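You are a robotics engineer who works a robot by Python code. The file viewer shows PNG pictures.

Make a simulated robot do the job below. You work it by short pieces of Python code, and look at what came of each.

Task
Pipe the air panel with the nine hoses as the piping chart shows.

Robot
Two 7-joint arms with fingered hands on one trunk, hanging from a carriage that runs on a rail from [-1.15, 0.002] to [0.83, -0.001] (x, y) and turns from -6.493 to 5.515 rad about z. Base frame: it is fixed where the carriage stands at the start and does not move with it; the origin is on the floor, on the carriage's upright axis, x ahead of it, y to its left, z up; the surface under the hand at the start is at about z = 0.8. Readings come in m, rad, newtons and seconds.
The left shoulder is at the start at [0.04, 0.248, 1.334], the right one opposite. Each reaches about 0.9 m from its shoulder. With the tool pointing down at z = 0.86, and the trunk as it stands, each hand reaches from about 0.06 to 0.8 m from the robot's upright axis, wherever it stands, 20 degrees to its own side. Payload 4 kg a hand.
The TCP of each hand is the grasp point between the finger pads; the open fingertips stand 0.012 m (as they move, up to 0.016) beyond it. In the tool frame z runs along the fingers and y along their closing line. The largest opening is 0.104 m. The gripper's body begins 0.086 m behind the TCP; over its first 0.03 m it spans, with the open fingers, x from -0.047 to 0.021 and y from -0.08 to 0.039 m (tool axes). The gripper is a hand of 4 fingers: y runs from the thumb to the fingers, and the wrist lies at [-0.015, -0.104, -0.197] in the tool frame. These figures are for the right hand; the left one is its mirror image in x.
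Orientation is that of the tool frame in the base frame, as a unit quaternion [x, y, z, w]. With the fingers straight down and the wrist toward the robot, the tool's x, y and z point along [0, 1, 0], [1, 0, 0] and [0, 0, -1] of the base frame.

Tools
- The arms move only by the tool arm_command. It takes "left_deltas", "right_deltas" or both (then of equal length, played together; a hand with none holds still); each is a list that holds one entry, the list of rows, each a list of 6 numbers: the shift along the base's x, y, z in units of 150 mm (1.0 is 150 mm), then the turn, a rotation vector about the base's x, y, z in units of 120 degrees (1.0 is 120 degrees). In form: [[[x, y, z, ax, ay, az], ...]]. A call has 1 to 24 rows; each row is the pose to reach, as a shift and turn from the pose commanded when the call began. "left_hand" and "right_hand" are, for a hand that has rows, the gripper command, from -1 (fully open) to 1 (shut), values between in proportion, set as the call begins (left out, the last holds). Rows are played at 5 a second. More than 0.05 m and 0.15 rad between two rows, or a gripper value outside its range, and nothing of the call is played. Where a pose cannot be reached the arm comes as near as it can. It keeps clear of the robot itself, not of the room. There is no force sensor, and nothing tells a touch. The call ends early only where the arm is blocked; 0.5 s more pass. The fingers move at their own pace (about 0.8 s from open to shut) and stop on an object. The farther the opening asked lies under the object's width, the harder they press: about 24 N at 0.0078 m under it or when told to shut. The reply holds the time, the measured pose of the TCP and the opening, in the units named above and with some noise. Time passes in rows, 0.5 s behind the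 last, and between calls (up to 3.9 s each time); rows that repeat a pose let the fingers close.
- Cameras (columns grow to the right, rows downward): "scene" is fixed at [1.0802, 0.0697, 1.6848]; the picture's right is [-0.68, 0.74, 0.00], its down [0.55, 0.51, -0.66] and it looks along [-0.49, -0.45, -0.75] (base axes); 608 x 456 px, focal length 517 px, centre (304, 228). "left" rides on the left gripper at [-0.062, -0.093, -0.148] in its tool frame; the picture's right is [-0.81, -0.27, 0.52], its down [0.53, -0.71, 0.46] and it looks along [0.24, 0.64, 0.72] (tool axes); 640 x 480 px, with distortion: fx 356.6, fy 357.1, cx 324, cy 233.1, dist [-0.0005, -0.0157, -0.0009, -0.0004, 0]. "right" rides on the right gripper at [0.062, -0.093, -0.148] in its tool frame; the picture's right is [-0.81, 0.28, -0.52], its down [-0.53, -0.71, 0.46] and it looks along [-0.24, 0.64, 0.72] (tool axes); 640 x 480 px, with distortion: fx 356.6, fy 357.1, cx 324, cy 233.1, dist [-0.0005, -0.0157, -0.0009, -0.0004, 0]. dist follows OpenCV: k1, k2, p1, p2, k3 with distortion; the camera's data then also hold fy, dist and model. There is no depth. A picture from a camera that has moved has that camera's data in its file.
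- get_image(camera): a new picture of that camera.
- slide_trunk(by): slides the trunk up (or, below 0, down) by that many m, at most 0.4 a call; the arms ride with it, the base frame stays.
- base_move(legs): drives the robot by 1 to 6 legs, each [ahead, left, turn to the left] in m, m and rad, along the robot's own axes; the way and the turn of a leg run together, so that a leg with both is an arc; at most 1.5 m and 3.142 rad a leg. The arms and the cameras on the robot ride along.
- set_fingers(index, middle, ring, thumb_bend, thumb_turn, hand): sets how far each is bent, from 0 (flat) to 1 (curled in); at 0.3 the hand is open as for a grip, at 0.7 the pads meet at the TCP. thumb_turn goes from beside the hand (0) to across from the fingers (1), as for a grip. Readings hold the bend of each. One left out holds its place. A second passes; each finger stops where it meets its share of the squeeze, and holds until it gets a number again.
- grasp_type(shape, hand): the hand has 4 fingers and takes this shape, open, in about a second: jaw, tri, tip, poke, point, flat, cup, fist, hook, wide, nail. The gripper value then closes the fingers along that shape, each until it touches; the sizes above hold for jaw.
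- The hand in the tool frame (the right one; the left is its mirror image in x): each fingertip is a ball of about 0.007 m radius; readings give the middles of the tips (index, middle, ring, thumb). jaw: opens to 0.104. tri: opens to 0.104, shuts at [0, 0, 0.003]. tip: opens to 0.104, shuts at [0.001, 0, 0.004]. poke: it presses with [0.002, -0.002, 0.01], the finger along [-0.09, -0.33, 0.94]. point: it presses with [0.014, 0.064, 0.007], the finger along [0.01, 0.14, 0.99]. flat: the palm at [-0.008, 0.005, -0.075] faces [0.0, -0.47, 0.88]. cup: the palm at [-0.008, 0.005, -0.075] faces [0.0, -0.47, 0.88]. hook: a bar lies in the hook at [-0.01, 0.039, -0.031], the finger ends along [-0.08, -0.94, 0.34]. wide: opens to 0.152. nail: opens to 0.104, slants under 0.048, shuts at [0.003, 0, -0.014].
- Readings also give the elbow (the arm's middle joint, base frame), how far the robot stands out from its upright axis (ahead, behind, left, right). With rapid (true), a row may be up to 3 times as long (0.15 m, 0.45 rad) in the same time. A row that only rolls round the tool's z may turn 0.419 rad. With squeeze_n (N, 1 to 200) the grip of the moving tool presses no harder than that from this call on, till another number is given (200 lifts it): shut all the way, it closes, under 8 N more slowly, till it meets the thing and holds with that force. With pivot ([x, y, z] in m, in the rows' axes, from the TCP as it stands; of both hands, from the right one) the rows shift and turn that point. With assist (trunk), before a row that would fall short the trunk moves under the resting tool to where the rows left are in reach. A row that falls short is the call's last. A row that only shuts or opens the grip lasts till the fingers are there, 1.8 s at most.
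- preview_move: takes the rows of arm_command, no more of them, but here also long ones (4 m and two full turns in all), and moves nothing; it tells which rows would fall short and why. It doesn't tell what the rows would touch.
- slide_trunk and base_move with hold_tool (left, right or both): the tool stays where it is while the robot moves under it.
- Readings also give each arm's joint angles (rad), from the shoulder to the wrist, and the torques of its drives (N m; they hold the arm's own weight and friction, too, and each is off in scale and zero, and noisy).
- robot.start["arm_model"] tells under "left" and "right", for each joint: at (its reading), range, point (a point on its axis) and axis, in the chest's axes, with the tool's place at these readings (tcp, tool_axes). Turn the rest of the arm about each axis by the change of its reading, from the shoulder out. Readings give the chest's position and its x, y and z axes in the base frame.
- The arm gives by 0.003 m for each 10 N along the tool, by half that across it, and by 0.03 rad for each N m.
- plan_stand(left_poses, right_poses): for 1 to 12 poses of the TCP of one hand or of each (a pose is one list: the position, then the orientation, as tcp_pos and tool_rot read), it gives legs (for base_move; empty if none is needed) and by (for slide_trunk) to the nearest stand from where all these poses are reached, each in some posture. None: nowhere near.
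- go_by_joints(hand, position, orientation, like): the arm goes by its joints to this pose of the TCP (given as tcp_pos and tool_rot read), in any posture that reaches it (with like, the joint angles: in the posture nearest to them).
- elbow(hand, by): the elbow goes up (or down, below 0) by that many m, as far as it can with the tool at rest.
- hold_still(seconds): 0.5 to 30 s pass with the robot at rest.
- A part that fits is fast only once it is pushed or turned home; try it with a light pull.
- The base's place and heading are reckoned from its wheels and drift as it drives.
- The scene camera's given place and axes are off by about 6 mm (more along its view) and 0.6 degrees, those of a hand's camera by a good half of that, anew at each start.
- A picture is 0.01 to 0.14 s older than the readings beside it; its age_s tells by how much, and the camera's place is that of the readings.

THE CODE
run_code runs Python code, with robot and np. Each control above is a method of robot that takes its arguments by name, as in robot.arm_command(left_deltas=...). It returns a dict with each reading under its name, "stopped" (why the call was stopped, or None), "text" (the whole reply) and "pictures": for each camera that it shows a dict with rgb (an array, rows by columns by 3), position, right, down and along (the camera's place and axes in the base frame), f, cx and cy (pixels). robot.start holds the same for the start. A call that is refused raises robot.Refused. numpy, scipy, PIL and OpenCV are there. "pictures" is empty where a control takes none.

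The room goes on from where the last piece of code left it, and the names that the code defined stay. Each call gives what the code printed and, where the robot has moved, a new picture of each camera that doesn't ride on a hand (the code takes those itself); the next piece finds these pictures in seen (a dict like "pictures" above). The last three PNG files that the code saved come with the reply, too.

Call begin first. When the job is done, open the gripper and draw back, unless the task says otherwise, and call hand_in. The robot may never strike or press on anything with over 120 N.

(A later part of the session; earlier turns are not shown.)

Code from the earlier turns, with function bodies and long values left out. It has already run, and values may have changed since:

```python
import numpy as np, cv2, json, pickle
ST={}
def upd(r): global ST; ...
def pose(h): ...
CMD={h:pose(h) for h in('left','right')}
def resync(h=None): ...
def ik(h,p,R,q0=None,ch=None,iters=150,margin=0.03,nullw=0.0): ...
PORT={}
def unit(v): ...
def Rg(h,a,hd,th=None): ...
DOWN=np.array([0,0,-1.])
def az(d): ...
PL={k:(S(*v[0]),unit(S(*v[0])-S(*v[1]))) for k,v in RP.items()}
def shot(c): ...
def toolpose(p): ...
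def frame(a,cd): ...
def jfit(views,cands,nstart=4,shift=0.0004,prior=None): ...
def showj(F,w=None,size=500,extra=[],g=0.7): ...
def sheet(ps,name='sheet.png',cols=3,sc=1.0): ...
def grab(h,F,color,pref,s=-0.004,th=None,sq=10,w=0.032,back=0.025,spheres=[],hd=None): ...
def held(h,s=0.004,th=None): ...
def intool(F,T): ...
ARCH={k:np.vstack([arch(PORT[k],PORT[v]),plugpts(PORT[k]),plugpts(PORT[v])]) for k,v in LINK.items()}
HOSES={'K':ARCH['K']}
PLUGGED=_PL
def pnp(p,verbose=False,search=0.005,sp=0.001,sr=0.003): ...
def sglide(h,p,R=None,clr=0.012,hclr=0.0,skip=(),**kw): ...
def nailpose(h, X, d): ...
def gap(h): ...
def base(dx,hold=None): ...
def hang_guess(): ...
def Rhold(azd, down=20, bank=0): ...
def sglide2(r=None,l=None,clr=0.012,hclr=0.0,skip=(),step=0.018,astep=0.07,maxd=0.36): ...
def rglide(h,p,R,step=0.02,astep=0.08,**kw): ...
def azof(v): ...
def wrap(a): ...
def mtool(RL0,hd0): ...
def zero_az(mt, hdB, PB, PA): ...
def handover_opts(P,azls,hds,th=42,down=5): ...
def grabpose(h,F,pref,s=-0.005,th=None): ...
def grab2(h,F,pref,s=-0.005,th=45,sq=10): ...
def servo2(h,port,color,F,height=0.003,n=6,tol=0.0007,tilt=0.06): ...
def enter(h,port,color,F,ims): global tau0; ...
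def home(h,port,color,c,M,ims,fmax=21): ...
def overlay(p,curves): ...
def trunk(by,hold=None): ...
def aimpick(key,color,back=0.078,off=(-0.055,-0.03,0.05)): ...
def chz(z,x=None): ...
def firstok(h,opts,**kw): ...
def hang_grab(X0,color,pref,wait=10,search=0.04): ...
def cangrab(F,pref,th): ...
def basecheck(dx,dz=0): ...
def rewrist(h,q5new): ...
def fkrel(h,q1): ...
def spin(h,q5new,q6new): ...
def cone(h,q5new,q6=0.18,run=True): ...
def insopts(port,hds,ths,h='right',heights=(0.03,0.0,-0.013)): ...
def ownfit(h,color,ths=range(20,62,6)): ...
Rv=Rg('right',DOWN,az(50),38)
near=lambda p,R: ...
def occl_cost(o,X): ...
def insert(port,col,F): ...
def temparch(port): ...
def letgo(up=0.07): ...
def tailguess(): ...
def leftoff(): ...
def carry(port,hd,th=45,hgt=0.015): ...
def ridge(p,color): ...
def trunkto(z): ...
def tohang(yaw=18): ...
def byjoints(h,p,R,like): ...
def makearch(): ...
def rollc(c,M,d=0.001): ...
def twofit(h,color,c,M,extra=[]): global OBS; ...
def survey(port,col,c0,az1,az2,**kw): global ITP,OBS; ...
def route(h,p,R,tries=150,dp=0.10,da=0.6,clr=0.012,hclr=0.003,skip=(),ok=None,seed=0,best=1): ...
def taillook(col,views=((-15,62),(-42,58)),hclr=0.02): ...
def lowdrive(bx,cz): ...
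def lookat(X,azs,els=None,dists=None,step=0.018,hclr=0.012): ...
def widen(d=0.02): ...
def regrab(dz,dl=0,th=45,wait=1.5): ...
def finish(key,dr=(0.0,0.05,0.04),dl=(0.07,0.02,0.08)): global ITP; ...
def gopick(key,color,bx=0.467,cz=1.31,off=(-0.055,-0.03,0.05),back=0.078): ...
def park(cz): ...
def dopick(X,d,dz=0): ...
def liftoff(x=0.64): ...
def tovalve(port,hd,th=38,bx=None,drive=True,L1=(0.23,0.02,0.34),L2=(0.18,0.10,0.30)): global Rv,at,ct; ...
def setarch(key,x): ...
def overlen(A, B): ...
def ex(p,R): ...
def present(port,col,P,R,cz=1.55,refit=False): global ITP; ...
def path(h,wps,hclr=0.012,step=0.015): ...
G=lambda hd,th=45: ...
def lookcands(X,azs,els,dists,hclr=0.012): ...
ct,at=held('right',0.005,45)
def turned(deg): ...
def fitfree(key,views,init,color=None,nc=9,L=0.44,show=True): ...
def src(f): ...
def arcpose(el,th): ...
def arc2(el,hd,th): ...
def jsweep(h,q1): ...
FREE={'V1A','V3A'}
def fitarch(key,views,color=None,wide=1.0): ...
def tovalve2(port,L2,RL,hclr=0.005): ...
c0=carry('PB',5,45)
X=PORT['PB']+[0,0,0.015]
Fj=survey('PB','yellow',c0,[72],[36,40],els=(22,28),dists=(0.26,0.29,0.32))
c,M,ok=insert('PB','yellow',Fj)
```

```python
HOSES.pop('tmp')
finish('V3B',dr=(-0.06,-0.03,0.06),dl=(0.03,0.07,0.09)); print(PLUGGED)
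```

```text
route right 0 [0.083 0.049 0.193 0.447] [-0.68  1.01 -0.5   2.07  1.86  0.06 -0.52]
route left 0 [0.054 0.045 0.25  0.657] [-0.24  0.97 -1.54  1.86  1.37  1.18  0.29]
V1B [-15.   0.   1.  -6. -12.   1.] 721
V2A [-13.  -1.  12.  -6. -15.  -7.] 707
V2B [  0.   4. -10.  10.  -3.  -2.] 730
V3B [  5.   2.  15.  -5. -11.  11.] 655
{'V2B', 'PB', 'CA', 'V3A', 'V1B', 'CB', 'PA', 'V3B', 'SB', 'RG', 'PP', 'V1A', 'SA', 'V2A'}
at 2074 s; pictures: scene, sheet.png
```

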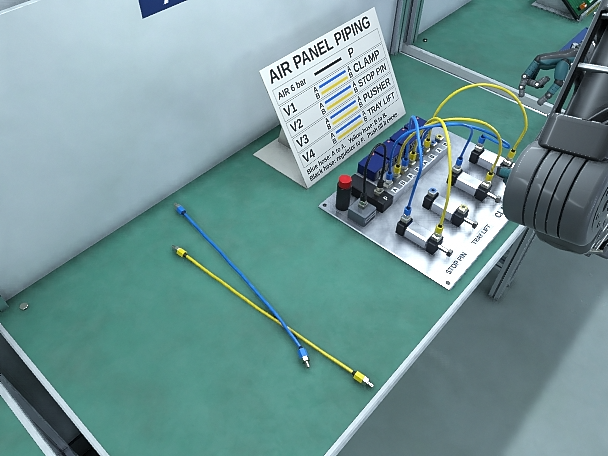

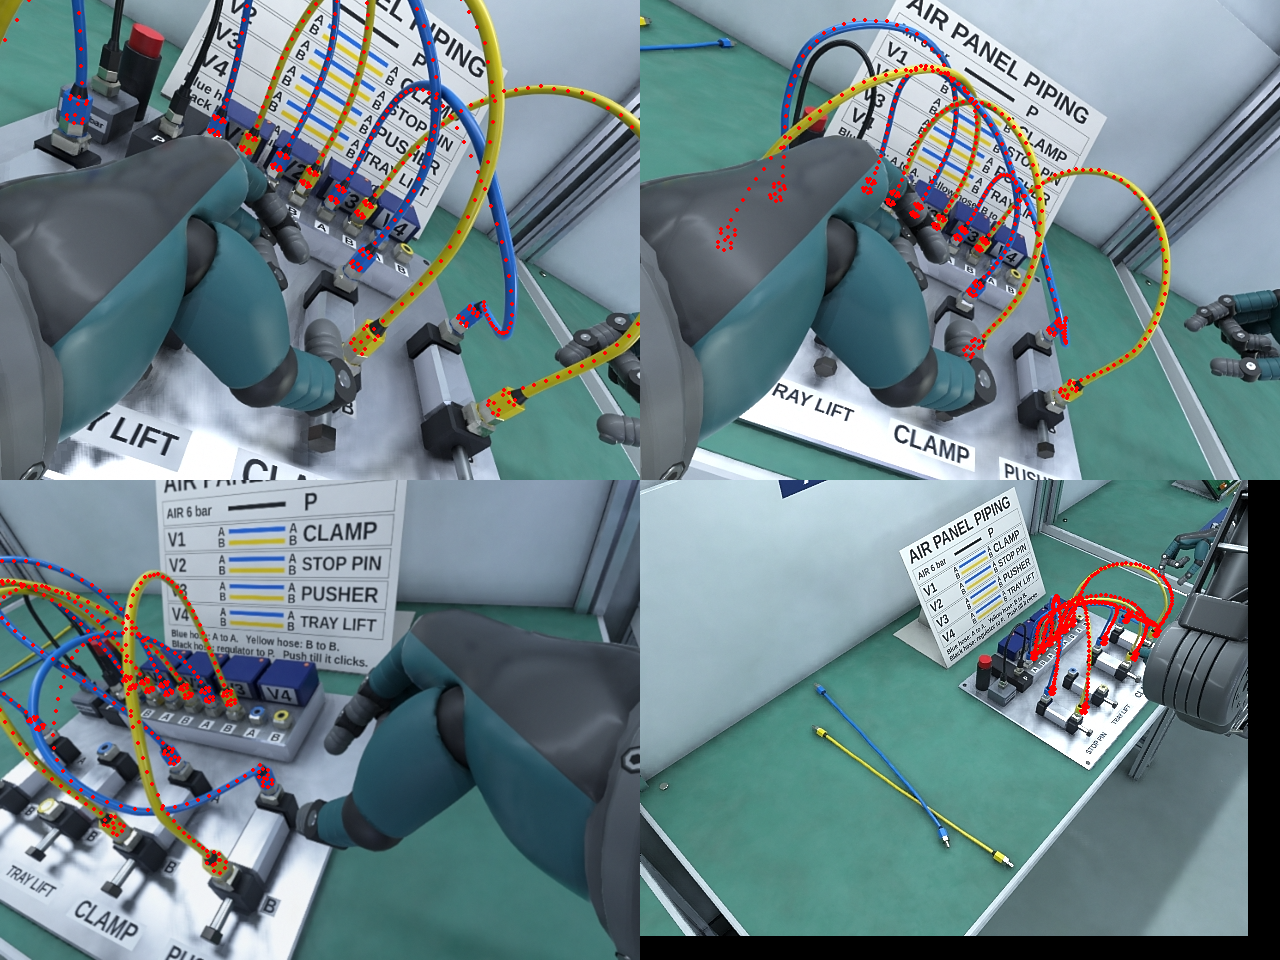

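```python
vs=[pnp(shot('left')),pnp(shot('right'))]
for k in ['V2A','V2B','V1B']: print(k,HOSES[k][:49:8].round(3).tolist())
insopts('V4A',[20,30,40,50],[38]); insopts('V4B',[20,30,40,50],[38])
t,R=CMD['right']; rglide('right',[-0.09,-0.30,1.13],G(5,50),step=0.03,astep=0.12,hclr=0.03)
rglide('right',[0.08,-0.46,1.24],Rg('right',DOWN,az(0),55),step=0.03,astep=0.12,hclr=0.03,tries=400,dp=0.12)
rglide('left',[0.30,-0.08,1.10],CMD['left'][1],hclr=0.025,dp=0.04,da=0.2)
c0,a0=PL['b3f']; pn,Rn=nailpose('left',c0-0.078*a0,-a0); print(pn,ST['left_joint angles'],ST['right_joint angles'])
for tgt in ([0.45,-0.36,1.20],[0.42,-0.42,1.22]):
    q1,e=ik('left',np.array(tgt),Rn,np.array([1.3,1.1,-1.45,1.86,-1.17,1.1,2.1])); print(q1.round(2),e,*jsweep('left',q1))
```

```text
V2A [[0.221, -0.374, 0.888], [0.224, -0.381, 0.952], [0.247, -0.37, 1.013], [0.302, -0.33, 1.05], [0.354, -0.289, 1.026], [0.365, -0.275, 0.966], [0.352, -0.278, 0.89]]
V2B [[0.189, -0.375, 0.888], [0.196, -0.361, 0.958], [0.221, -0.334, 1.016], [0.263, -0.294, 1.042], [0.306, -0.252, 1.02], [0.336, -0.219, 0.963], [0.351, -0.198, 0.89]]
V1B [[0.254, -0.374, 0.888], [0.259, -0.369, 0.959], [0.243, -0.337, 1.017], [0.204, -0.278, 1.041], [0.162, -0.222, 1.016], [0.138, -0.197, 0.959], [0.131, -0.2, 0.89]]
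V4A th 38 20:2/18 30:2/15 40:2/12 50:3/9
V4B th 38 20:2/47 30:2/44 40:2/41 50:3/39
route right 0 [0.166 0.095 0.288 0.141] [-0.47  1.57 -0.5   2.37  1.96  0.18  0.01]
route right 15 [0.269 0.169 0.362 0.229] [ 0.35  0.73 -0.74  2.22  0.59 -0.78  1.41]
route left 0 [0.161 0.108 0.377 0.338] [-0.36  1.4  -1.6   2.18  1.23  1.33  0.37]
[ 0.6576 -0.6302  0.7922] [-0.293, 1.412, -1.672, 2.187, 1.236, 1.34, 0.37] [0.356, 0.726, -0.742, 2.218, 0.59, -0.792, 1.415]
[ 1.19  1.59 -1.45  1.98 -1.    1.21  1.65] 4.4196572334609436e-07 [0.248 0.126 0.288] [[ 0.3  -0.08  1.1 ]
 [ 0.27 -0.15  1.18]
 [ 0.26 -0.16  1.21]
 [ 0.29 -0.18  1.2 ]
 [ 0.35 -0.25  1.17]
 [ 0.45 -0.36  1.2 ]]
[ 1.26  1.4  -1.42  1.85 -1.03  1.26  1.76] 4.8966753715207e-08 [0.24  0.111 0.249] [[ 0.3  -0.08  1.1 ]
 [ 0.26 -0.15  1.17]
 [ 0.25 -0.17  1.21]
 [ 0.27 -0.2   1.19]
 [ 0.33 -0.29  1.18]
 [ 0.42 -0.42  1.22]]
at 2083 s; pictures: scene
```

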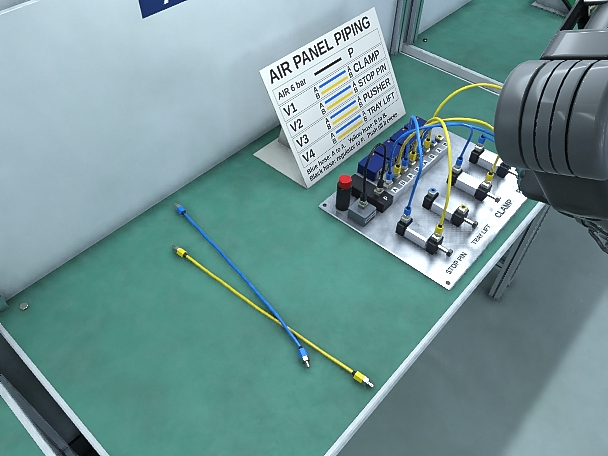

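```python
byjoints('left',[0.42,-0.42,1.22],Rn,[1.26,1.4,-1.42,1.85,-1.03,1.26,1.76])
upd(robot.elbow(hand='left',by=-0.10)); resync(); print(ST['left_joint angles'],ST['left_elbow'])
m=basecheck(0.24); print(m); assert m.min()>0.03
base(0.24)
Xp,dp=gopick('b3','blue',0.50,1.24,off=(-0.055,-0.01,0.06)); print(ST['left_joint angles'],gap('left'))
```

```text
like [ 1.26  1.4  -1.42  1.85 -1.03  1.26  1.76] 0.0
[1.112, 1.388, -1.271, 1.847, -1.054, 1.271, 1.766] None
[0.34, 1.145, -0.305, 1.847, -1.323, 1.546, 1.876] [0.6233, -0.1118, 1.3707]
[0.208 0.204]
base [0.3213, -0.0014, 1.4963] [0.3182, 0.0014, -1.566]
route right 0 [0.254 0.236 0.304 0.21 ] [ 0.59  1.14 -0.41  2.27  1.48 -0.83  1.15]
route left 0 [0.23  0.265 0.318 0.485] [ 0.64  0.92 -0.64  1.82 -1.48  1.48  2.07]
trunk [0.3223, 0.0002, 1.2373] None
base [0.5023, -0.002, 1.2366] [0.4993, 0.0009, -1.567]
[ 0.7292 -0.4614  0.95  ] [0.571, 0.859, -0.524, 1.82, -1.536, 1.552, 2.08] [0.9891, -0.1825, 1.0641] [ 0.3791 -0.4697  1.1692] [0.578, 1.134, -0.398, 2.265, 1.48, -0.833, 1.15]
plug [ 0.6495 -0.6984  0.807 ] [-0.12 -0.99 -0.  ] [np.float64(0.202)] pinch [ 0.6591 -0.621   0.8037] [0.14 0.99 0.  ] width [6.2 6.2 6.3 6.3 6.4 6.3 6.3 6.3 6.3 6.2 6.2 6.2 6.2 6.2 6.2]
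[1.023, 0.192, -0.794, 0.705, -1.754, 1.414, 1.696] 33.1
at 2107 s; pictures: scene, sheet.png
```

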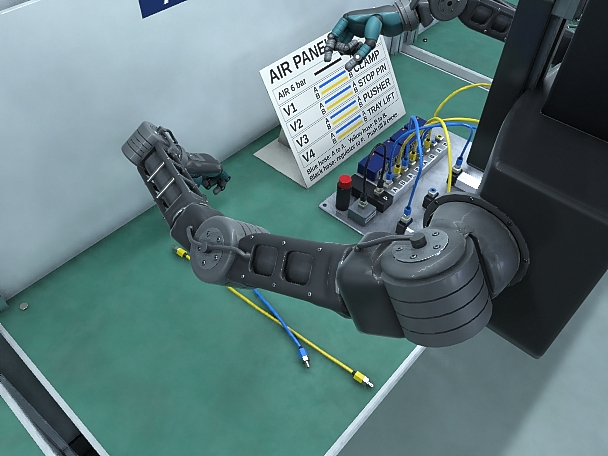

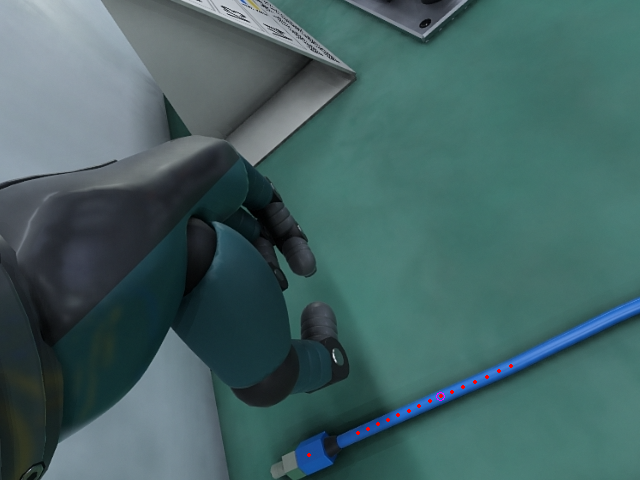

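```python
ims=dopick(Xp,dp,dz=0); sheet(ims,cols=3)
```

```text
left at [ 0.658  -0.623   0.8038] err [-0.  -0.1 -0.4] aerr [-1.  2. -3.] q [ 0.95  0.27 -0.79  0.7  -1.72  1.41  1.56]
closed gap 17.4
lifted gap 16.8
at 2115 s; pictures: scene, sheet.png
```

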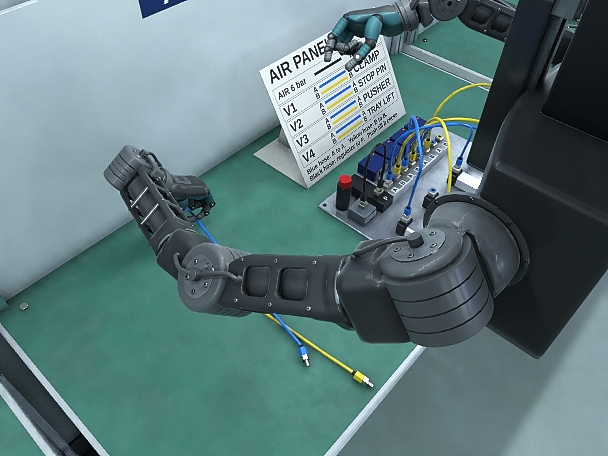

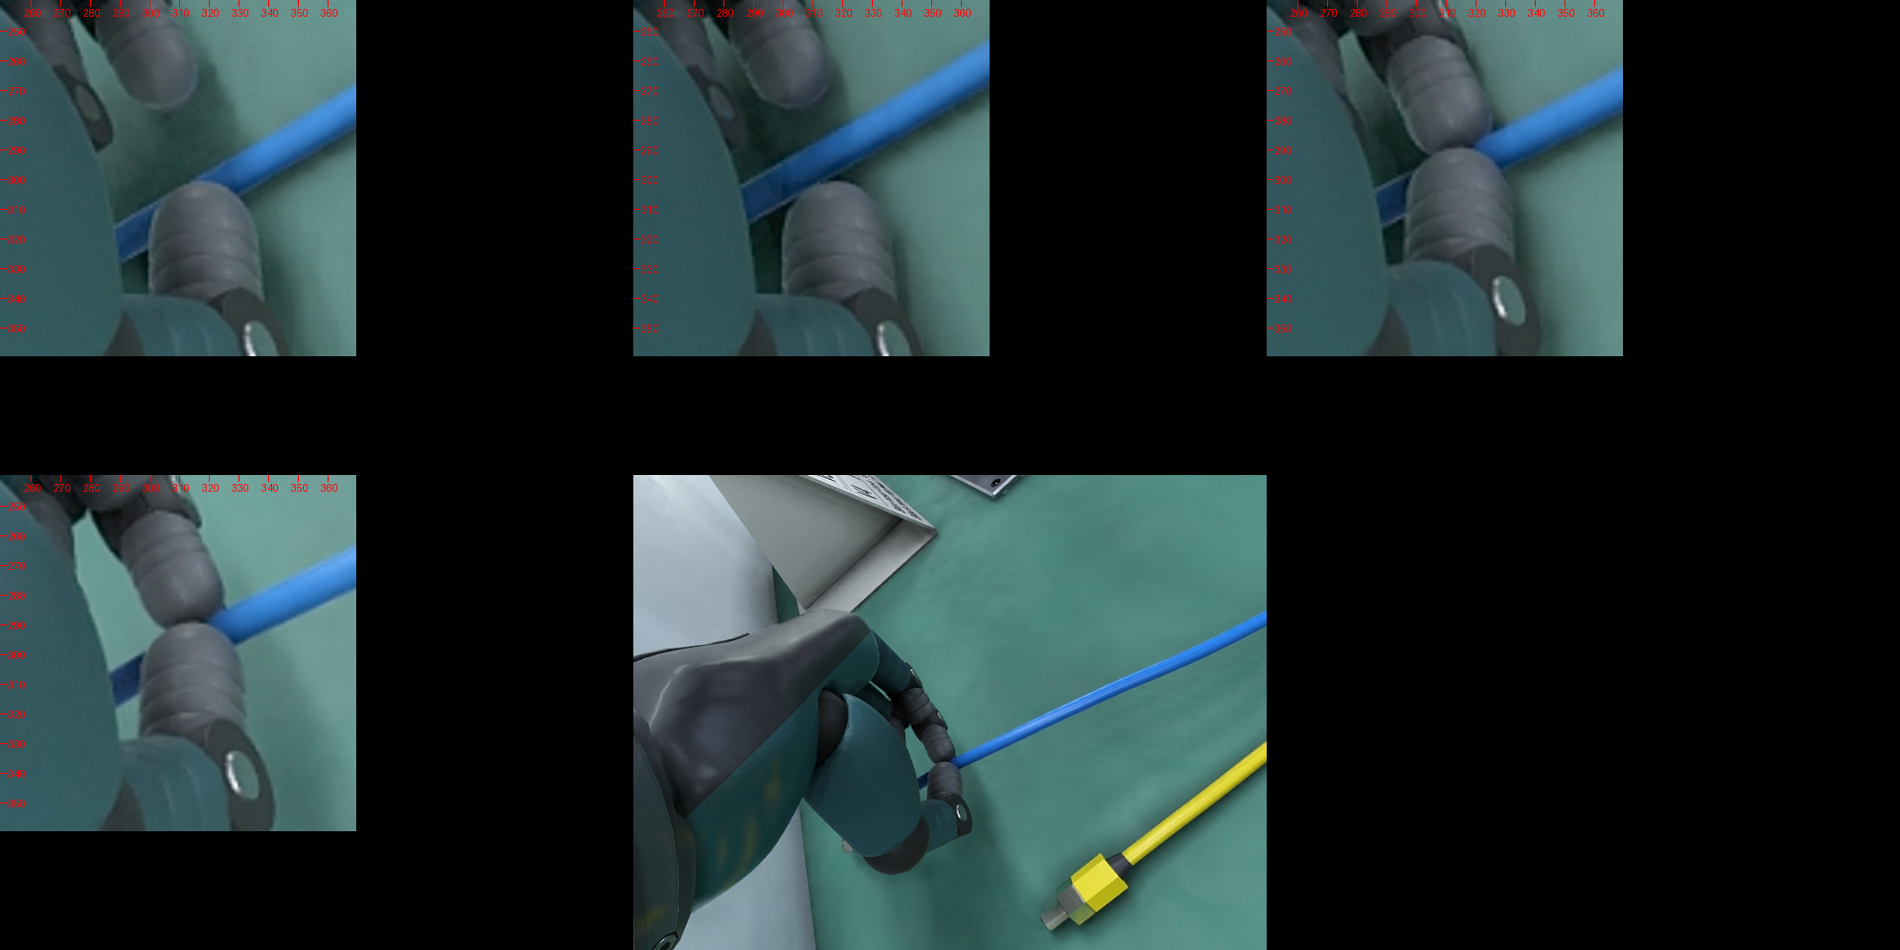

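```python
liftoff(0.68)
tohang(18)
sheet([shot('left'),shot('scene')],cols=2)
```

```text
16.8
16.8 [0.733, 0.723, -0.585, 1.782, -1.569, 1.634, 2.201] [0.9557, -0.2285, 1.0645]
trunk [0.5032, -0.0005, 1.5187] None
16.8 [ 0.6805 -0.4799  1.2765] [0.9521, -0.2299, 1.3454]
route left 27 [0.155 0.306 0.21  0.168] [-0.11  0.26 -0.7   2.28 -1.3  -1.11  1.11]
18.0 [-0.155, 0.215, -0.667, 2.278, -1.326, -1.052, 1.094] [0.7979, -0.016, 1.1987]
at 2146 s; pictures: scene, sheet.png
```

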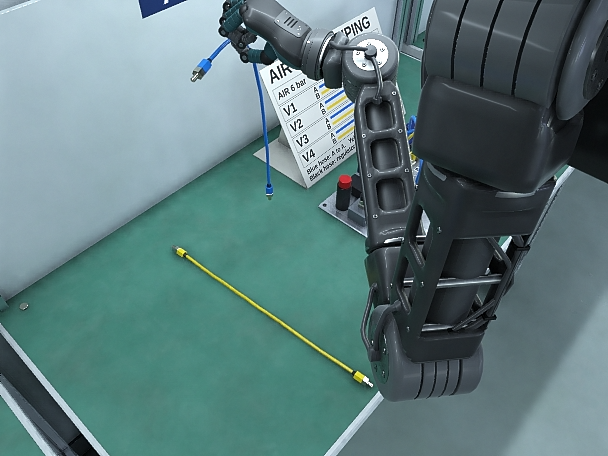

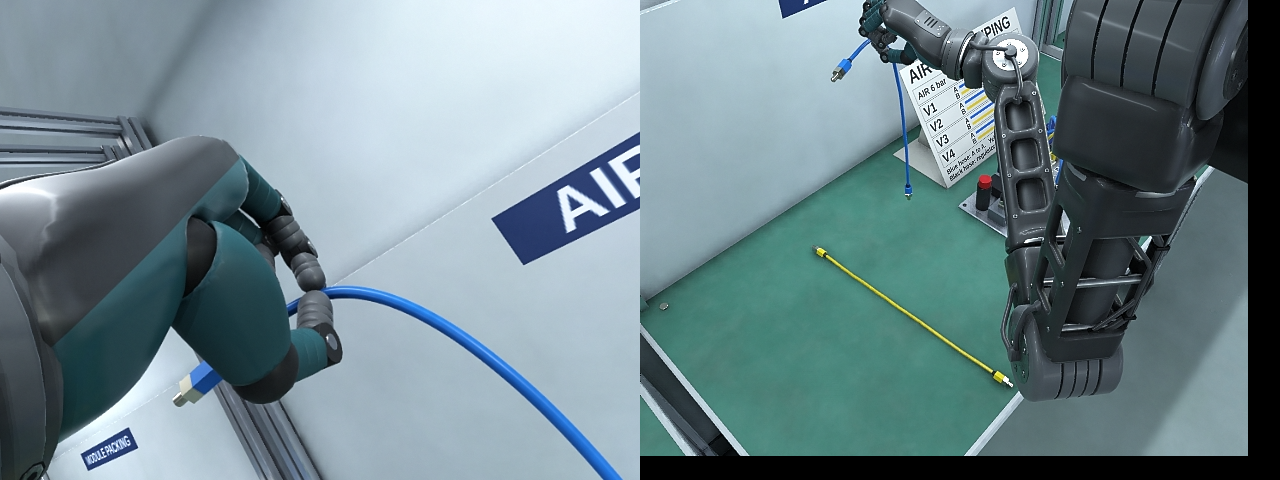

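```python
print(ST['right_joint angles'],CMD['right'][0],hang_guess())
try: Fh=hang_grab(hang_guess(),'blue',-60,wait=9)
except RuntimeError as e:
    print(e); byjoints('right',[0.27,-0.45,1.24],Rg('right',DOWN,az(5),50),[0.3,0.56,-0.89,1.6,0.87,-0.37,0.78]); Fh=hang_grab(hang_guess(),'blue',-60,wait=6)
print(Fh['c'],Fh['a'],azof(Fh['cd'])%60,Fh['each'],ST['right_joint angles'])
for pref in(-60,-20): cangrab(Fh,pref,45)
```

```text
[0.574, 1.133, -0.396, 2.265, 1.477, -0.834, 1.15] [ 0.3808 -0.4707  1.4534] [ 0.5709 -0.4888  0.94  ]
route right 0 [0.118 0.066 0.145 0.253] [ 0.35  0.62 -0.98  1.54  1.07 -0.27  0.64]
first [ 0.5593 -0.4975  0.9401] 0.81
route right 0 [0.12  0.045 0.12  0.102] [-0.37 -0.29 -0.45  1.56 -1.35 -0.67  2.26]
locate [ 0.5586 -0.497   0.94  ] [-0.007  0.016 -1.   ] corner az 51 col [0.8, 0.81] res 0.9 [np.float64(0.144), np.float64(0.135)]
[ 0.5586 -0.497   0.94  ] [-0.0073  0.0164 -0.9998] 50.840134246690205 [np.float64(0.144), np.float64(0.135)] [0.0, 0.143, -0.977, 1.56, -0.927, -1.152, 2.529]
45 -69 (array([ 0.18, -0.23, -0.86,  0.96, -1.03, -1.22,  2.74]), array([0.121, 0.079, 0.112, 0.174])) True 
45 -9 (array([ 0.31,  0.29, -1.05,  1.29, -0.23, -0.37,  1.83]), array([0.112, 0.03 , 0.133, 0.581])) True
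at 2173 s; pictures: scene
```

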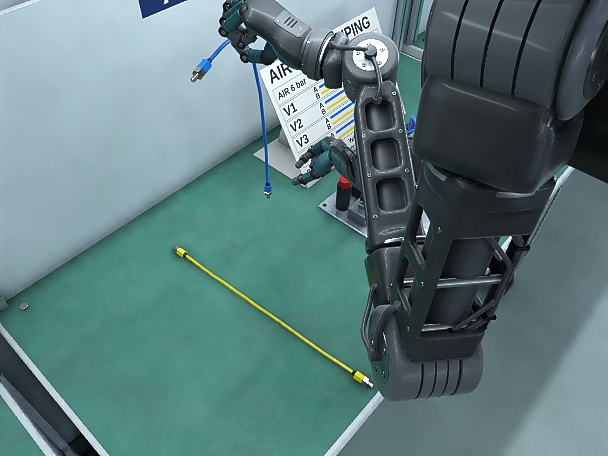

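```python
RL0=pose('left')[1]
ims=grab('right',Fh,'blue',-60,s=-0.004,th=45); sheet(ims,cols=3)
MT=mtool(RL0,-69); print('zero az',zero_az(MT,33,PORT['V4A'],PORT['TA']))
```

```text
grab shift [-1.4 -0.8  1.6] col 0.75 [np.float64(0.145)]
closed 0.0058 [0.0029 0.0097 0.0047] [ 0.0001 -0.0144  0.0026] gap 24.4
zero az 183.332812451742
at 2178 s; pictures: scene, sheet.png
```

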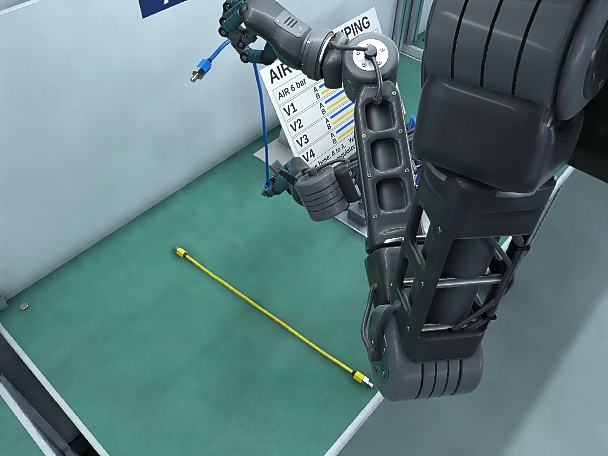

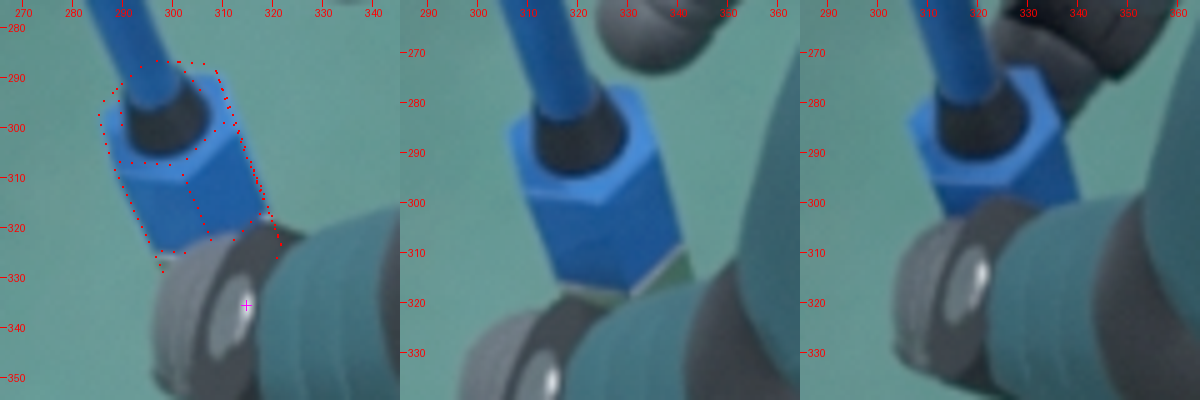

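```python
makearch()
def tovalve1(port,hd,th=38,bx=None,L1=(0.24,0.0,0.34),RL=None):
    global ct,at,Rv
    P=PORT[port]; bx=P[0]+0.05 if bx is None else bx
    ct,at=held('right',0.004,th); Rv=Rg('right',DOWN,az(hd),th)
    sglide2(r=([0.50,-0.47,1.14],None),l=([0.70,-0.43,1.22],None))
    dx=bx-ST['chest position'][0]; m=basecheck(dx); print(m); assert m[0]>0.02 and m[1]>0.012
    base(dx); print(gap('left'),gap('right'),CMD['left'][0],CMD['right'][0])
    near=lambda p,R: np.linalg.norm(p-CMD['left'][0])<0.33
    sglide('left',P+L1,RL or Rhold(203,20),step=0.018,astep=0.08,hclr=0.012)
    rglide('right',P+[0.0,-0.06,0.25],Rv,step=0.015,astep=0.07,ok=near,dp=0.06); print(gap('right'),ST['right_joint angles'],ST['left_joint angles'])
    a=shot('left'); b=shot('right'); sheet([overlay(x,[HOSES[k][:49:2] for k in HOSES if k[0]=='V']) for x in (a,b)],cols=2)
tovalve1('V4A',32)
```

```text
route right 0 [0.129 0.101 0.037 0.397] [ 0.26  0.56 -1.02  1.95 -0.14 -0.82  1.85]
22.5 [0.468, 0.651, -1.25, 1.962, -0.161, -0.841, 2.084]
route left 0 [0.169 0.328 0.063 0.043] [-0.52  0.69 -0.04  2.36  0.28 -0.51  1.56]
17.0 24.3 [-0.522, 0.677, -0.04, 2.363, 0.267, -0.524, 1.56] [0.9529, 0.0605, 1.285]
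moved [0.169 0.155 0.189] gaps 17.0 24.3
[0.169 0.119]
base [0.1349, -0.0, 1.5195] [0.1348, -0.0029, -1.571]
17.0 24.3 [ 0.3313 -0.4288  1.2187] [ 0.1299 -0.4653  1.1382]
route right 0 [0.2   0.1   0.208 0.15 ] [ 1.61  0.65 -2.42  1.81  1.33  0.12  0.94]
23.1 [1.574, 0.681, -2.365, 1.806, 1.075, 0.089, 1.168] [-0.792, 0.805, 0.014, 2.311, 0.372, -0.084, 1.541]
at 2200 s; pictures: scene, sheet.png
```

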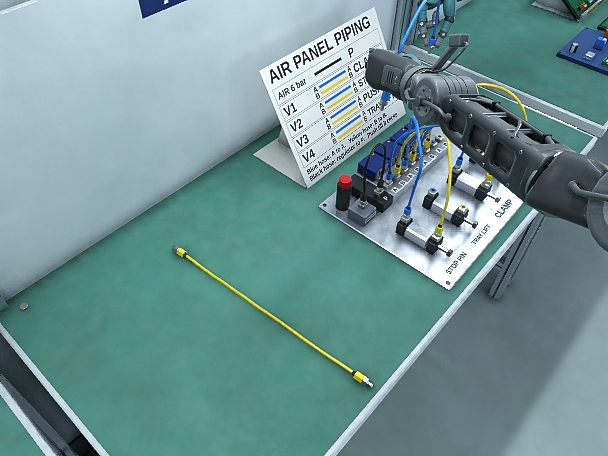

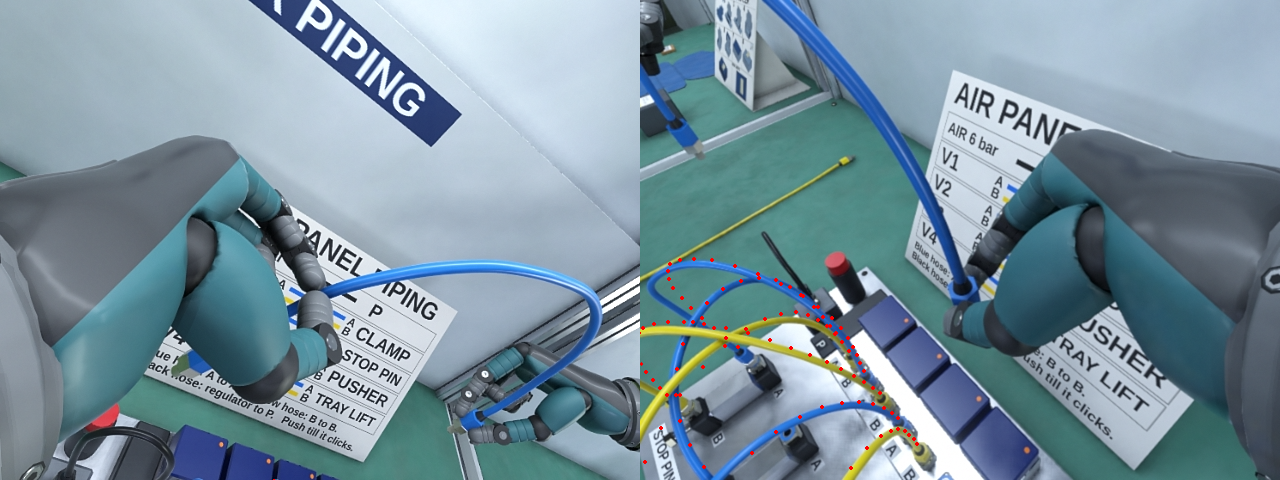

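```python
vtop=pnp(shot('right'))
c0=tovalve2('V4A',(0.20,0.105,0.305),Rhold(195,12))
vb=pnp(shot('right'))
for k in ('V2A','V2B','V3B'): fitfree(k,[vtop,vb]+vs,HOSES[k][:49:6],L=0.44); print(HOSES[k][:49:8].round(3).tolist())
sheet([overlay(x,[HOSES[k][:49:2] for k in ('V2A','V2B','V3B')]) for x in [vtop,vb]+vs],cols=2)
```

```text
moved [0.093 0.021 0.244] gaps 17.6 22.1
reloc 25 [-2.1  0.6 -1.8] rms 0.69
reloc 25 [ 0.  -0.  -0.2] rms 0.69
22.1 [1.011, 0.613, -2.128, 1.456, 1.004, 0.173, 0.923] [-0.984, 0.841, -0.126, 2.243, 0.316, 0.305, 1.471]
V2A 308
[[0.219, -0.374, 0.888], [0.225, -0.379, 0.956], [0.25, -0.366, 1.019], [0.3, -0.327, 1.051], [0.348, -0.277, 1.029], [0.364, -0.268, 0.964], [0.35, -0.277, 0.89]]
V2B 341
[[0.187, -0.374, 0.888], [0.197, -0.361, 0.959], [0.22, -0.332, 1.017], [0.26, -0.285, 1.047], [0.305, -0.24, 1.021], [0.337, -0.209, 0.964], [0.349, -0.198, 0.89]]
V3B 232
[[0.122, -0.375, 0.888], [0.12, -0.373, 0.959], [0.099, -0.346, 1.021], [0.067, -0.294, 1.047], [0.036, -0.236, 1.024], [0.02, -0.197, 0.965], [0.019, -0.201, 0.89]]
at 2204 s; pictures: scene, pre.png, sheet.png
```

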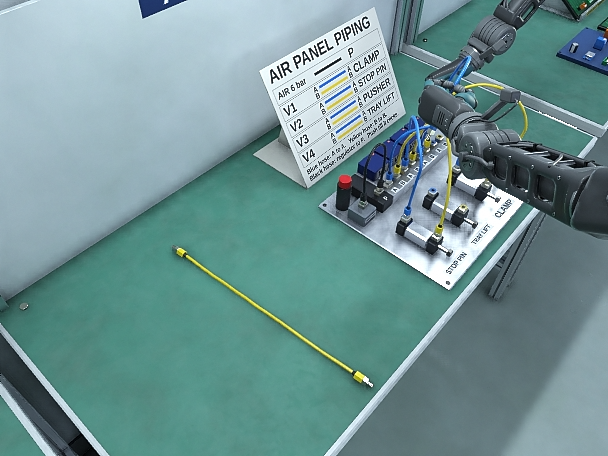

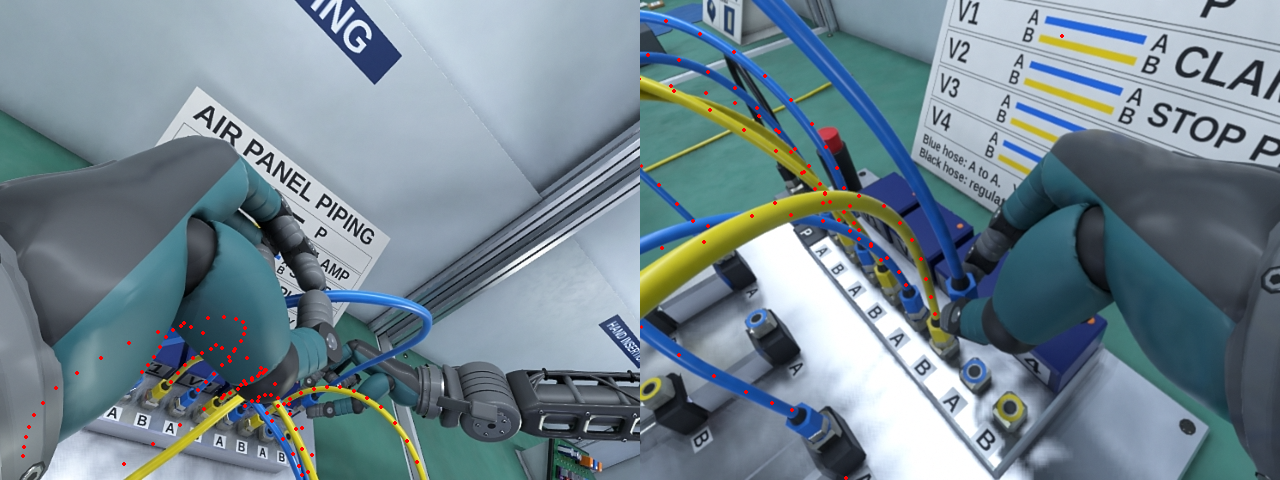

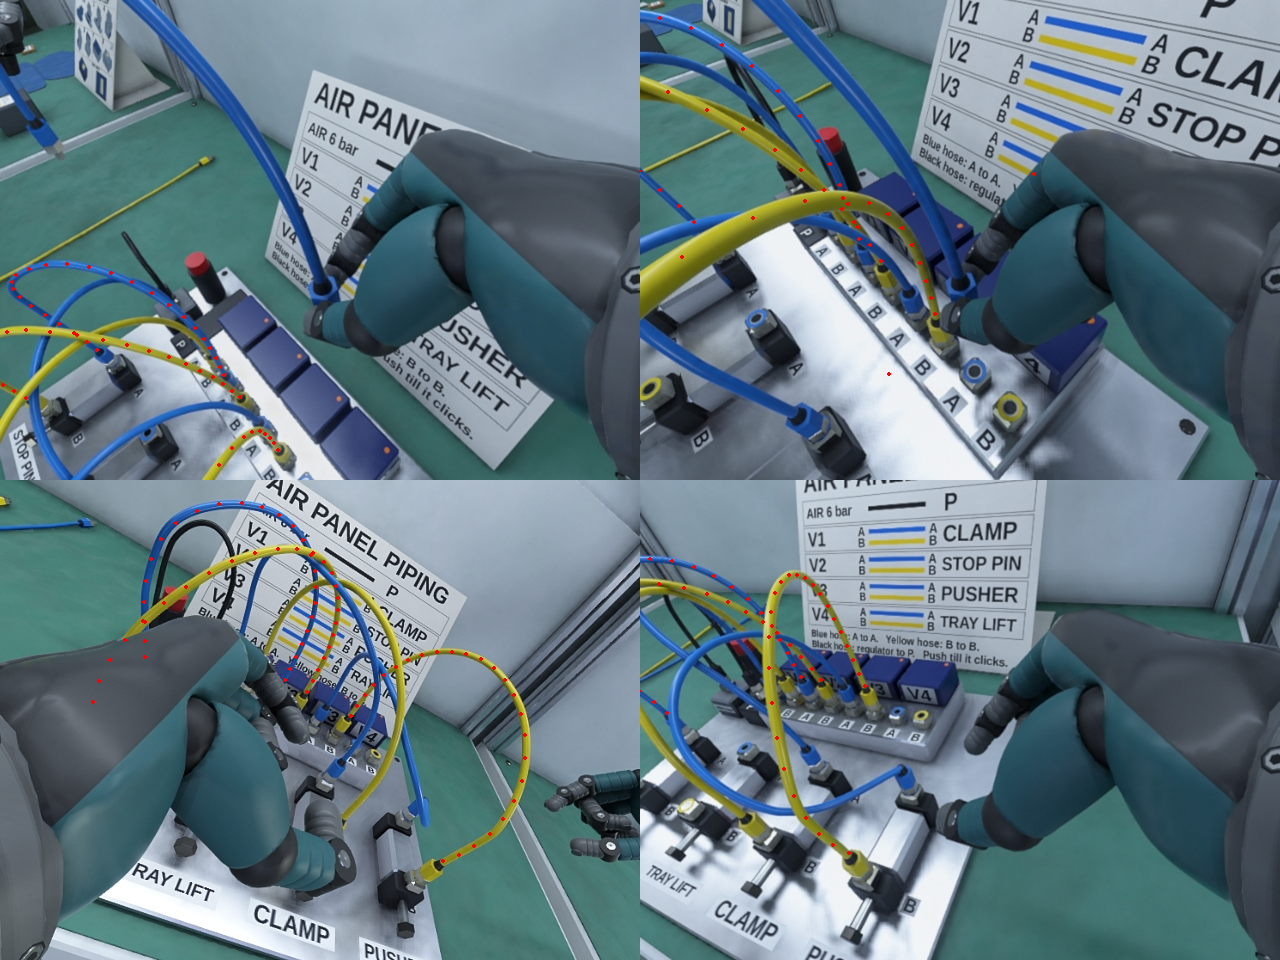

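```python
FREE|={'V2A','V2B','V3B','V1B'}
sglide('right',c0-Rv.apply(ct),Rv,clr=0.008,step=0.012); print(gap('right'))
firstok('left',[([0.245,-0.195,1.11],Rhold(180,10)),([0.24,-0.19,1.125],Rhold(180,10))],hclr=0.006,tries=60,step=0.018,astep=0.08); print(CMD['left'][0],ST['left_joint angles'],ST['left_elbow'],gap('left'))
YMIN=-0.22; X=PORT['V4A']+[0,0,0.015]
for a_ in (55,62,70,78,86,94,102,110,120):
    cs=lookcands(X,[a_],(24,30,38,46),(0.31,0.34,0.37,0.40)); print(a_,[(round(float(c_[0]),2),c_[1].round(2).tolist(),c_[3]) for c_ in cs[:2]])
```

```text
22.1
route left 9 [0.143 0.01  0.242 0.078] [-0.75  1.01 -0.54  2.07  0.28  0.51  1.42]
[ 0.245 -0.195  1.11 ] [-0.806, 0.96, -0.461, 2.077, 0.15, 0.501, 1.534] [0.642, 0.085, 1.3625] 16.6
55 [(4.54, [0.22, -0.22, 0.94], (55, 38, 0.37, (470, 330), -100, np.float64(0.0), np.float64(0.027))), (4.67, [0.23, -0.2, 0.96], (55, 38, 0.4, (470, 330), -100, np.float64(0.0), np.float64(0.03)))]
62 [(4.18, [0.22, -0.22, 0.99], (62, 46, 0.4, (470, 330), -80, np.float64(1.04), np.float64(0.029))), (4.19, [0.24, -0.21, 0.95], (62, 30, 0.4, (470, 330), -60, np.float64(0.33), np.float64(0.017)))]
70 [(2.9, [0.21, -0.22, 1.01], (70, 46, 0.4, (470, 330), -60, np.float64(0.0), np.float64(0.028))), (3.05, [0.2, -0.2, 1.0], (70, 46, 0.4, (470, 330), -80, np.float64(0.0), np.float64(0.025)))]
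78 [(2.67, [0.19, -0.2, 1.0], (78, 38, 0.4, (420, 420), -80, np.float64(0.0), np.float64(0.02))), (2.98, [0.2, -0.22, 0.99], (78, 46, 0.37, (500, 400), -80, np.float64(0.0), np.float64(0.019)))]
86 [(2.87, [0.19, -0.21, 0.99], (86, 38, 0.37, (500, 400), -60, np.float64(0.0), np.float64(0.017))), (3.16, [0.17, -0.19, 0.99], (86, 30, 0.4, (420, 420), -60, np.float64(0.0), np.float64(0.012)))]
94 [(3.24, [0.15, -0.18, 1.01], (94, 46, 0.4, (500, 400), -80, np.float64(0.0), np.float64(0.022))), (3.24, [0.15, -0.17, 0.94], (94, 30, 0.37, (500, 400), -80, np.float64(0.0), np.float64(0.013)))]
102 [(2.51, [0.1, -0.18, 0.99], (102, 38, 0.4, (420, 370), -80, np.float64(0.0), np.float64(0.021))), (2.55, [0.12, -0.18, 1.01], (102, 38, 0.4, (420, 420), -80, np.float64(0.0), np.float64(0.017)))]
110 [(4.18, [0.09, -0.18, 1.01], (110, 38, 0.4, (420, 420), -80, np.float64(1.67), np.float64(0.033))), (4.26, [0.08, -0.18, 1.0], (110, 38, 0.4, (420, 370), -80, np.float64(1.67), np.float64(0.031)))]
120 [(2.91, [0.06, -0.19, 1.01], (120, 38, 0.4, (420, 420), -80, np.float64(0.0), np.float64(0.02))), (3.03, [0.07, -0.21, 1.04], (120, 46, 0.4, (420, 420), -80, np.float64(0.0), np.float64(0.023)))]
at 2210 s; pictures: scene
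```

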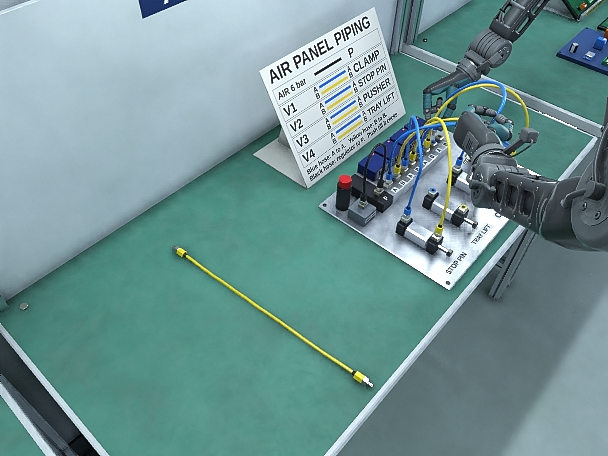

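```python
upd(robot.elbow(hand='left',by=0.08)); resync(); print(ST['left_joint angles'])
Fj=survey('V4A','blue',c0,[102,100],[76,72],els=(34,38,42,46),dists=(0.38,0.40,0.42))
print(ST['left_joint angles'])
```

```text
[0.202, 1.241, -1.651, 2.073, 1.023, 0.777, 0.867]
route left 0 [0.071 0.015 0.152 0.333] [-0.46 -0.06 -1.15  1.29  1.53  1.67  0.11]
look (102, 38, 0.4, (420, 370), -80, np.float64(0.0), np.float64(0.021)) 2.49 [ 0.102 -0.18   0.994]
pnp 10 d [-0.8 -1.3 -0.4 -1.4  0.3  1.6] rms 0.11
route left 2 [0.074 0.01  0.176 0.267] [-0.49  0.44 -1.16  1.82  1.65  1.43  0.05]
look (76, 42, 0.42, (420, 420), -80, np.float64(0.0), np.float64(0.026)) 1.96 [ 0.2   -0.199  1.022]
pnp 9 d [-1.  -0.1  0.4 -2.2 -1.7  2.6] rms 0.13
pnp 14 d [0.  0.2 0.5 2.5 0.6 0.2] rms 0.07
[ 0.6 -1.1 19.9] [-0.025  0.116 -0.993] [0.181 0.145 0.106] in tool [-0.2  0.1  3.6] [-0.58 -0.11  0.8 ] 22.5 17.3
[-0.339, 0.475, -1.321, 1.813, 1.766, 1.559, 0.063]
at 2226 s; pictures: scene, sheet.png
```

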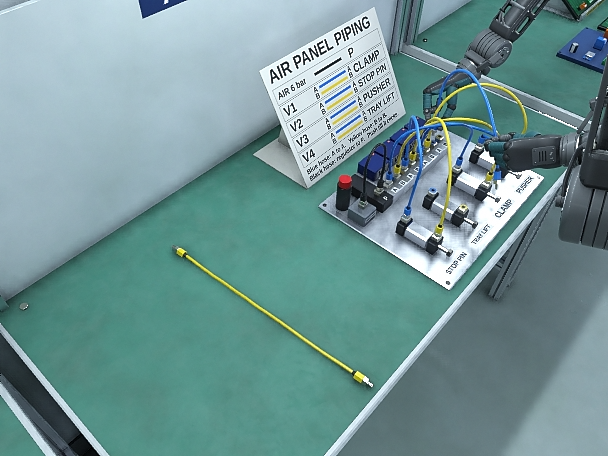

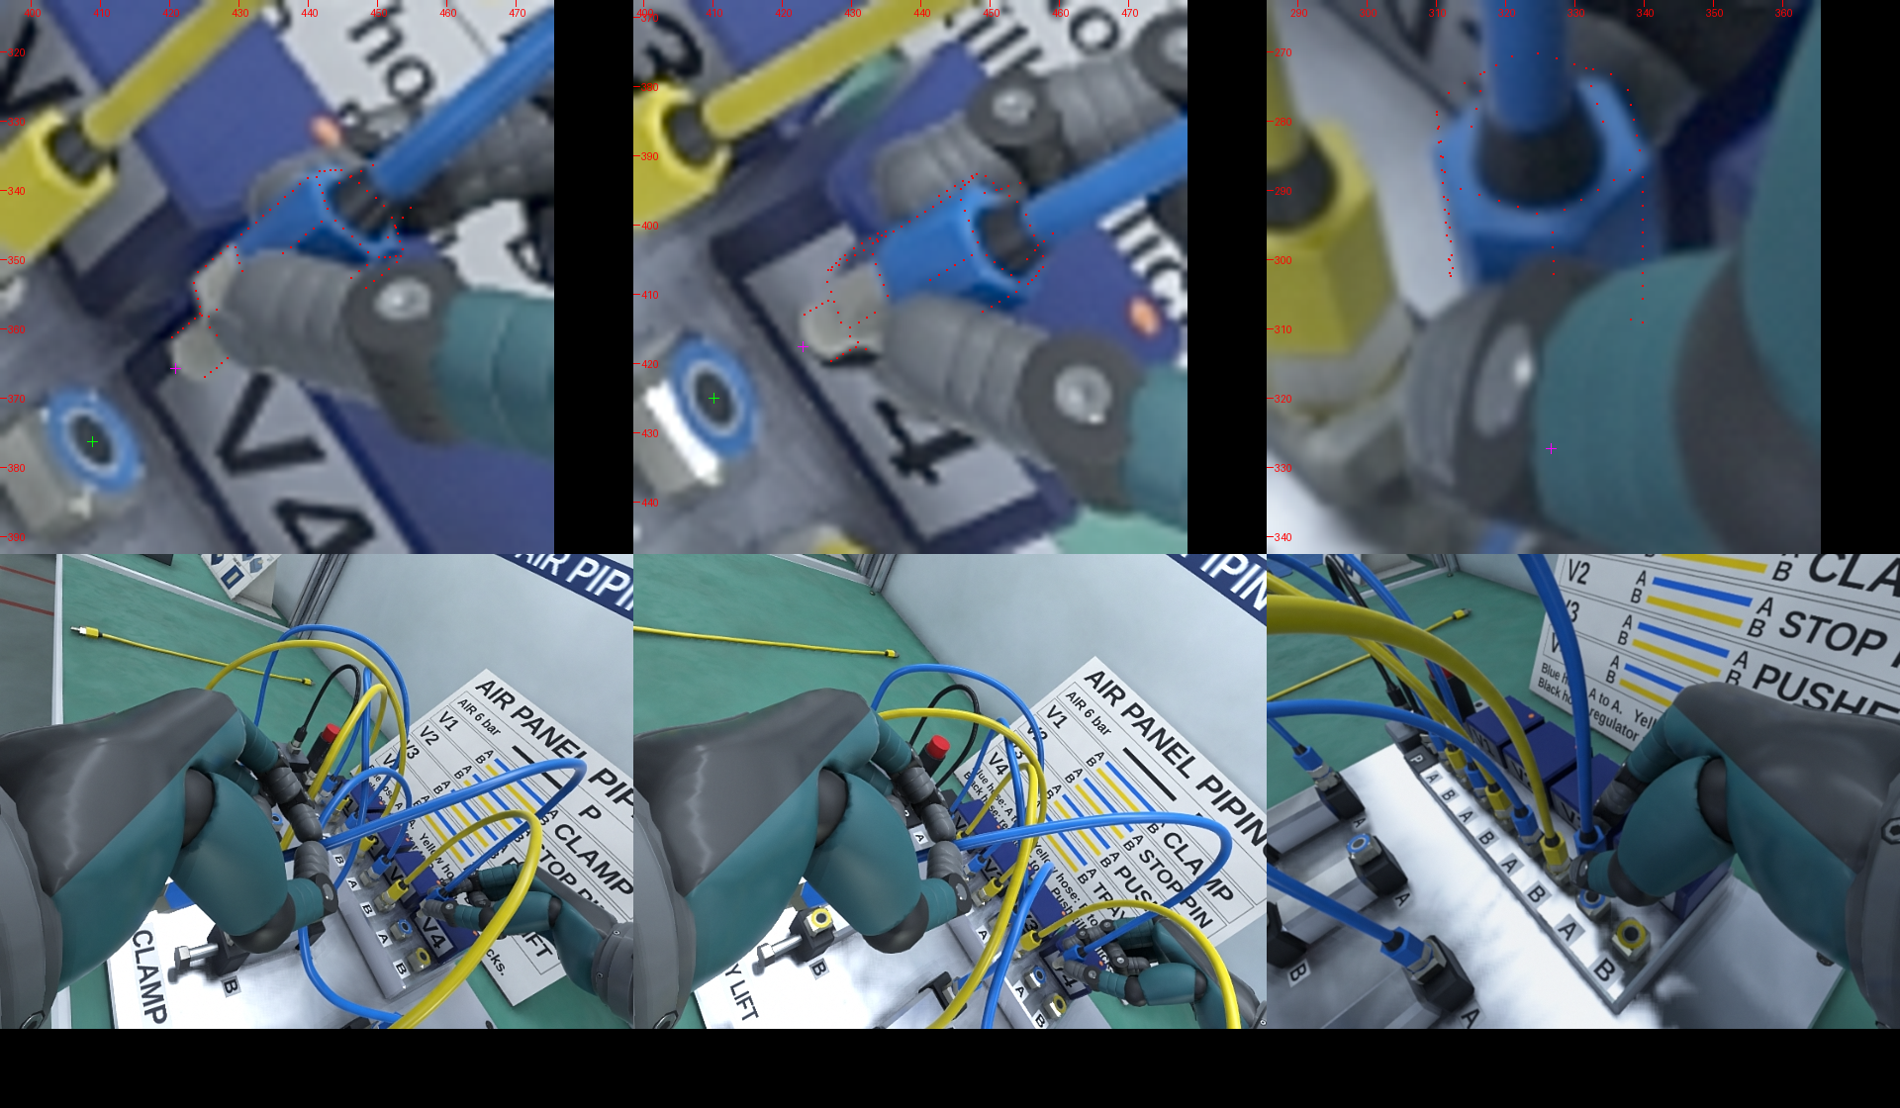

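```python
V=Fj['views']; T=toolpose(V[2].p); out=[]
cands=[]
for th in (34,38,42):
    for dy in (-0.06,0,0.06):
        a_=T[1].apply(unit([-np.sin(np.radians(th)),dy,np.cos(np.radians(th))]))
        for ci in ([0.5,0,4],[0.5,-1.5,4],[-1,-1,5],[2,-1,3]):
            c_=T[0]+T[1].apply(np.array(ci)*1e-3)
            for r in (22,32,42): cands.append((c_,frame(a_,az(r))))
for VV in (V[1:],V):
    F=jfit(VV,cands,nstart=10); it=intool(F,T); print(((F['tip']-PORT['V4A'])*1000).round(1),F['a'].round(3),round(azof(F['cd'])%60),np.round(F['each'],3),'in tool',(it[0]*1000).round(1),it[1][:,2].round(2))
    F['views']=V; out+=showj(F,w=60,size=480,extra=[PORT['V4A']])
    if len(VV)==2: F2v=F
    else: F3v=F
sheet(out,cols=3)
```

```text
[ 0.7 -2.4 19.5] [ 0.013  0.055 -0.998] 37 [0.164 0.127] in tool [-0.7 -0.6  3.5] [-0.59 -0.04  0.81]
[ 0.6 -1.1 19.8] [-0.025  0.117 -0.993] 25 [0.181 0.146 0.106] in tool [-0.2  0.1  3.7] [-0.58 -0.11  0.8 ]
at 2226 s; pictures: sheet.png
```

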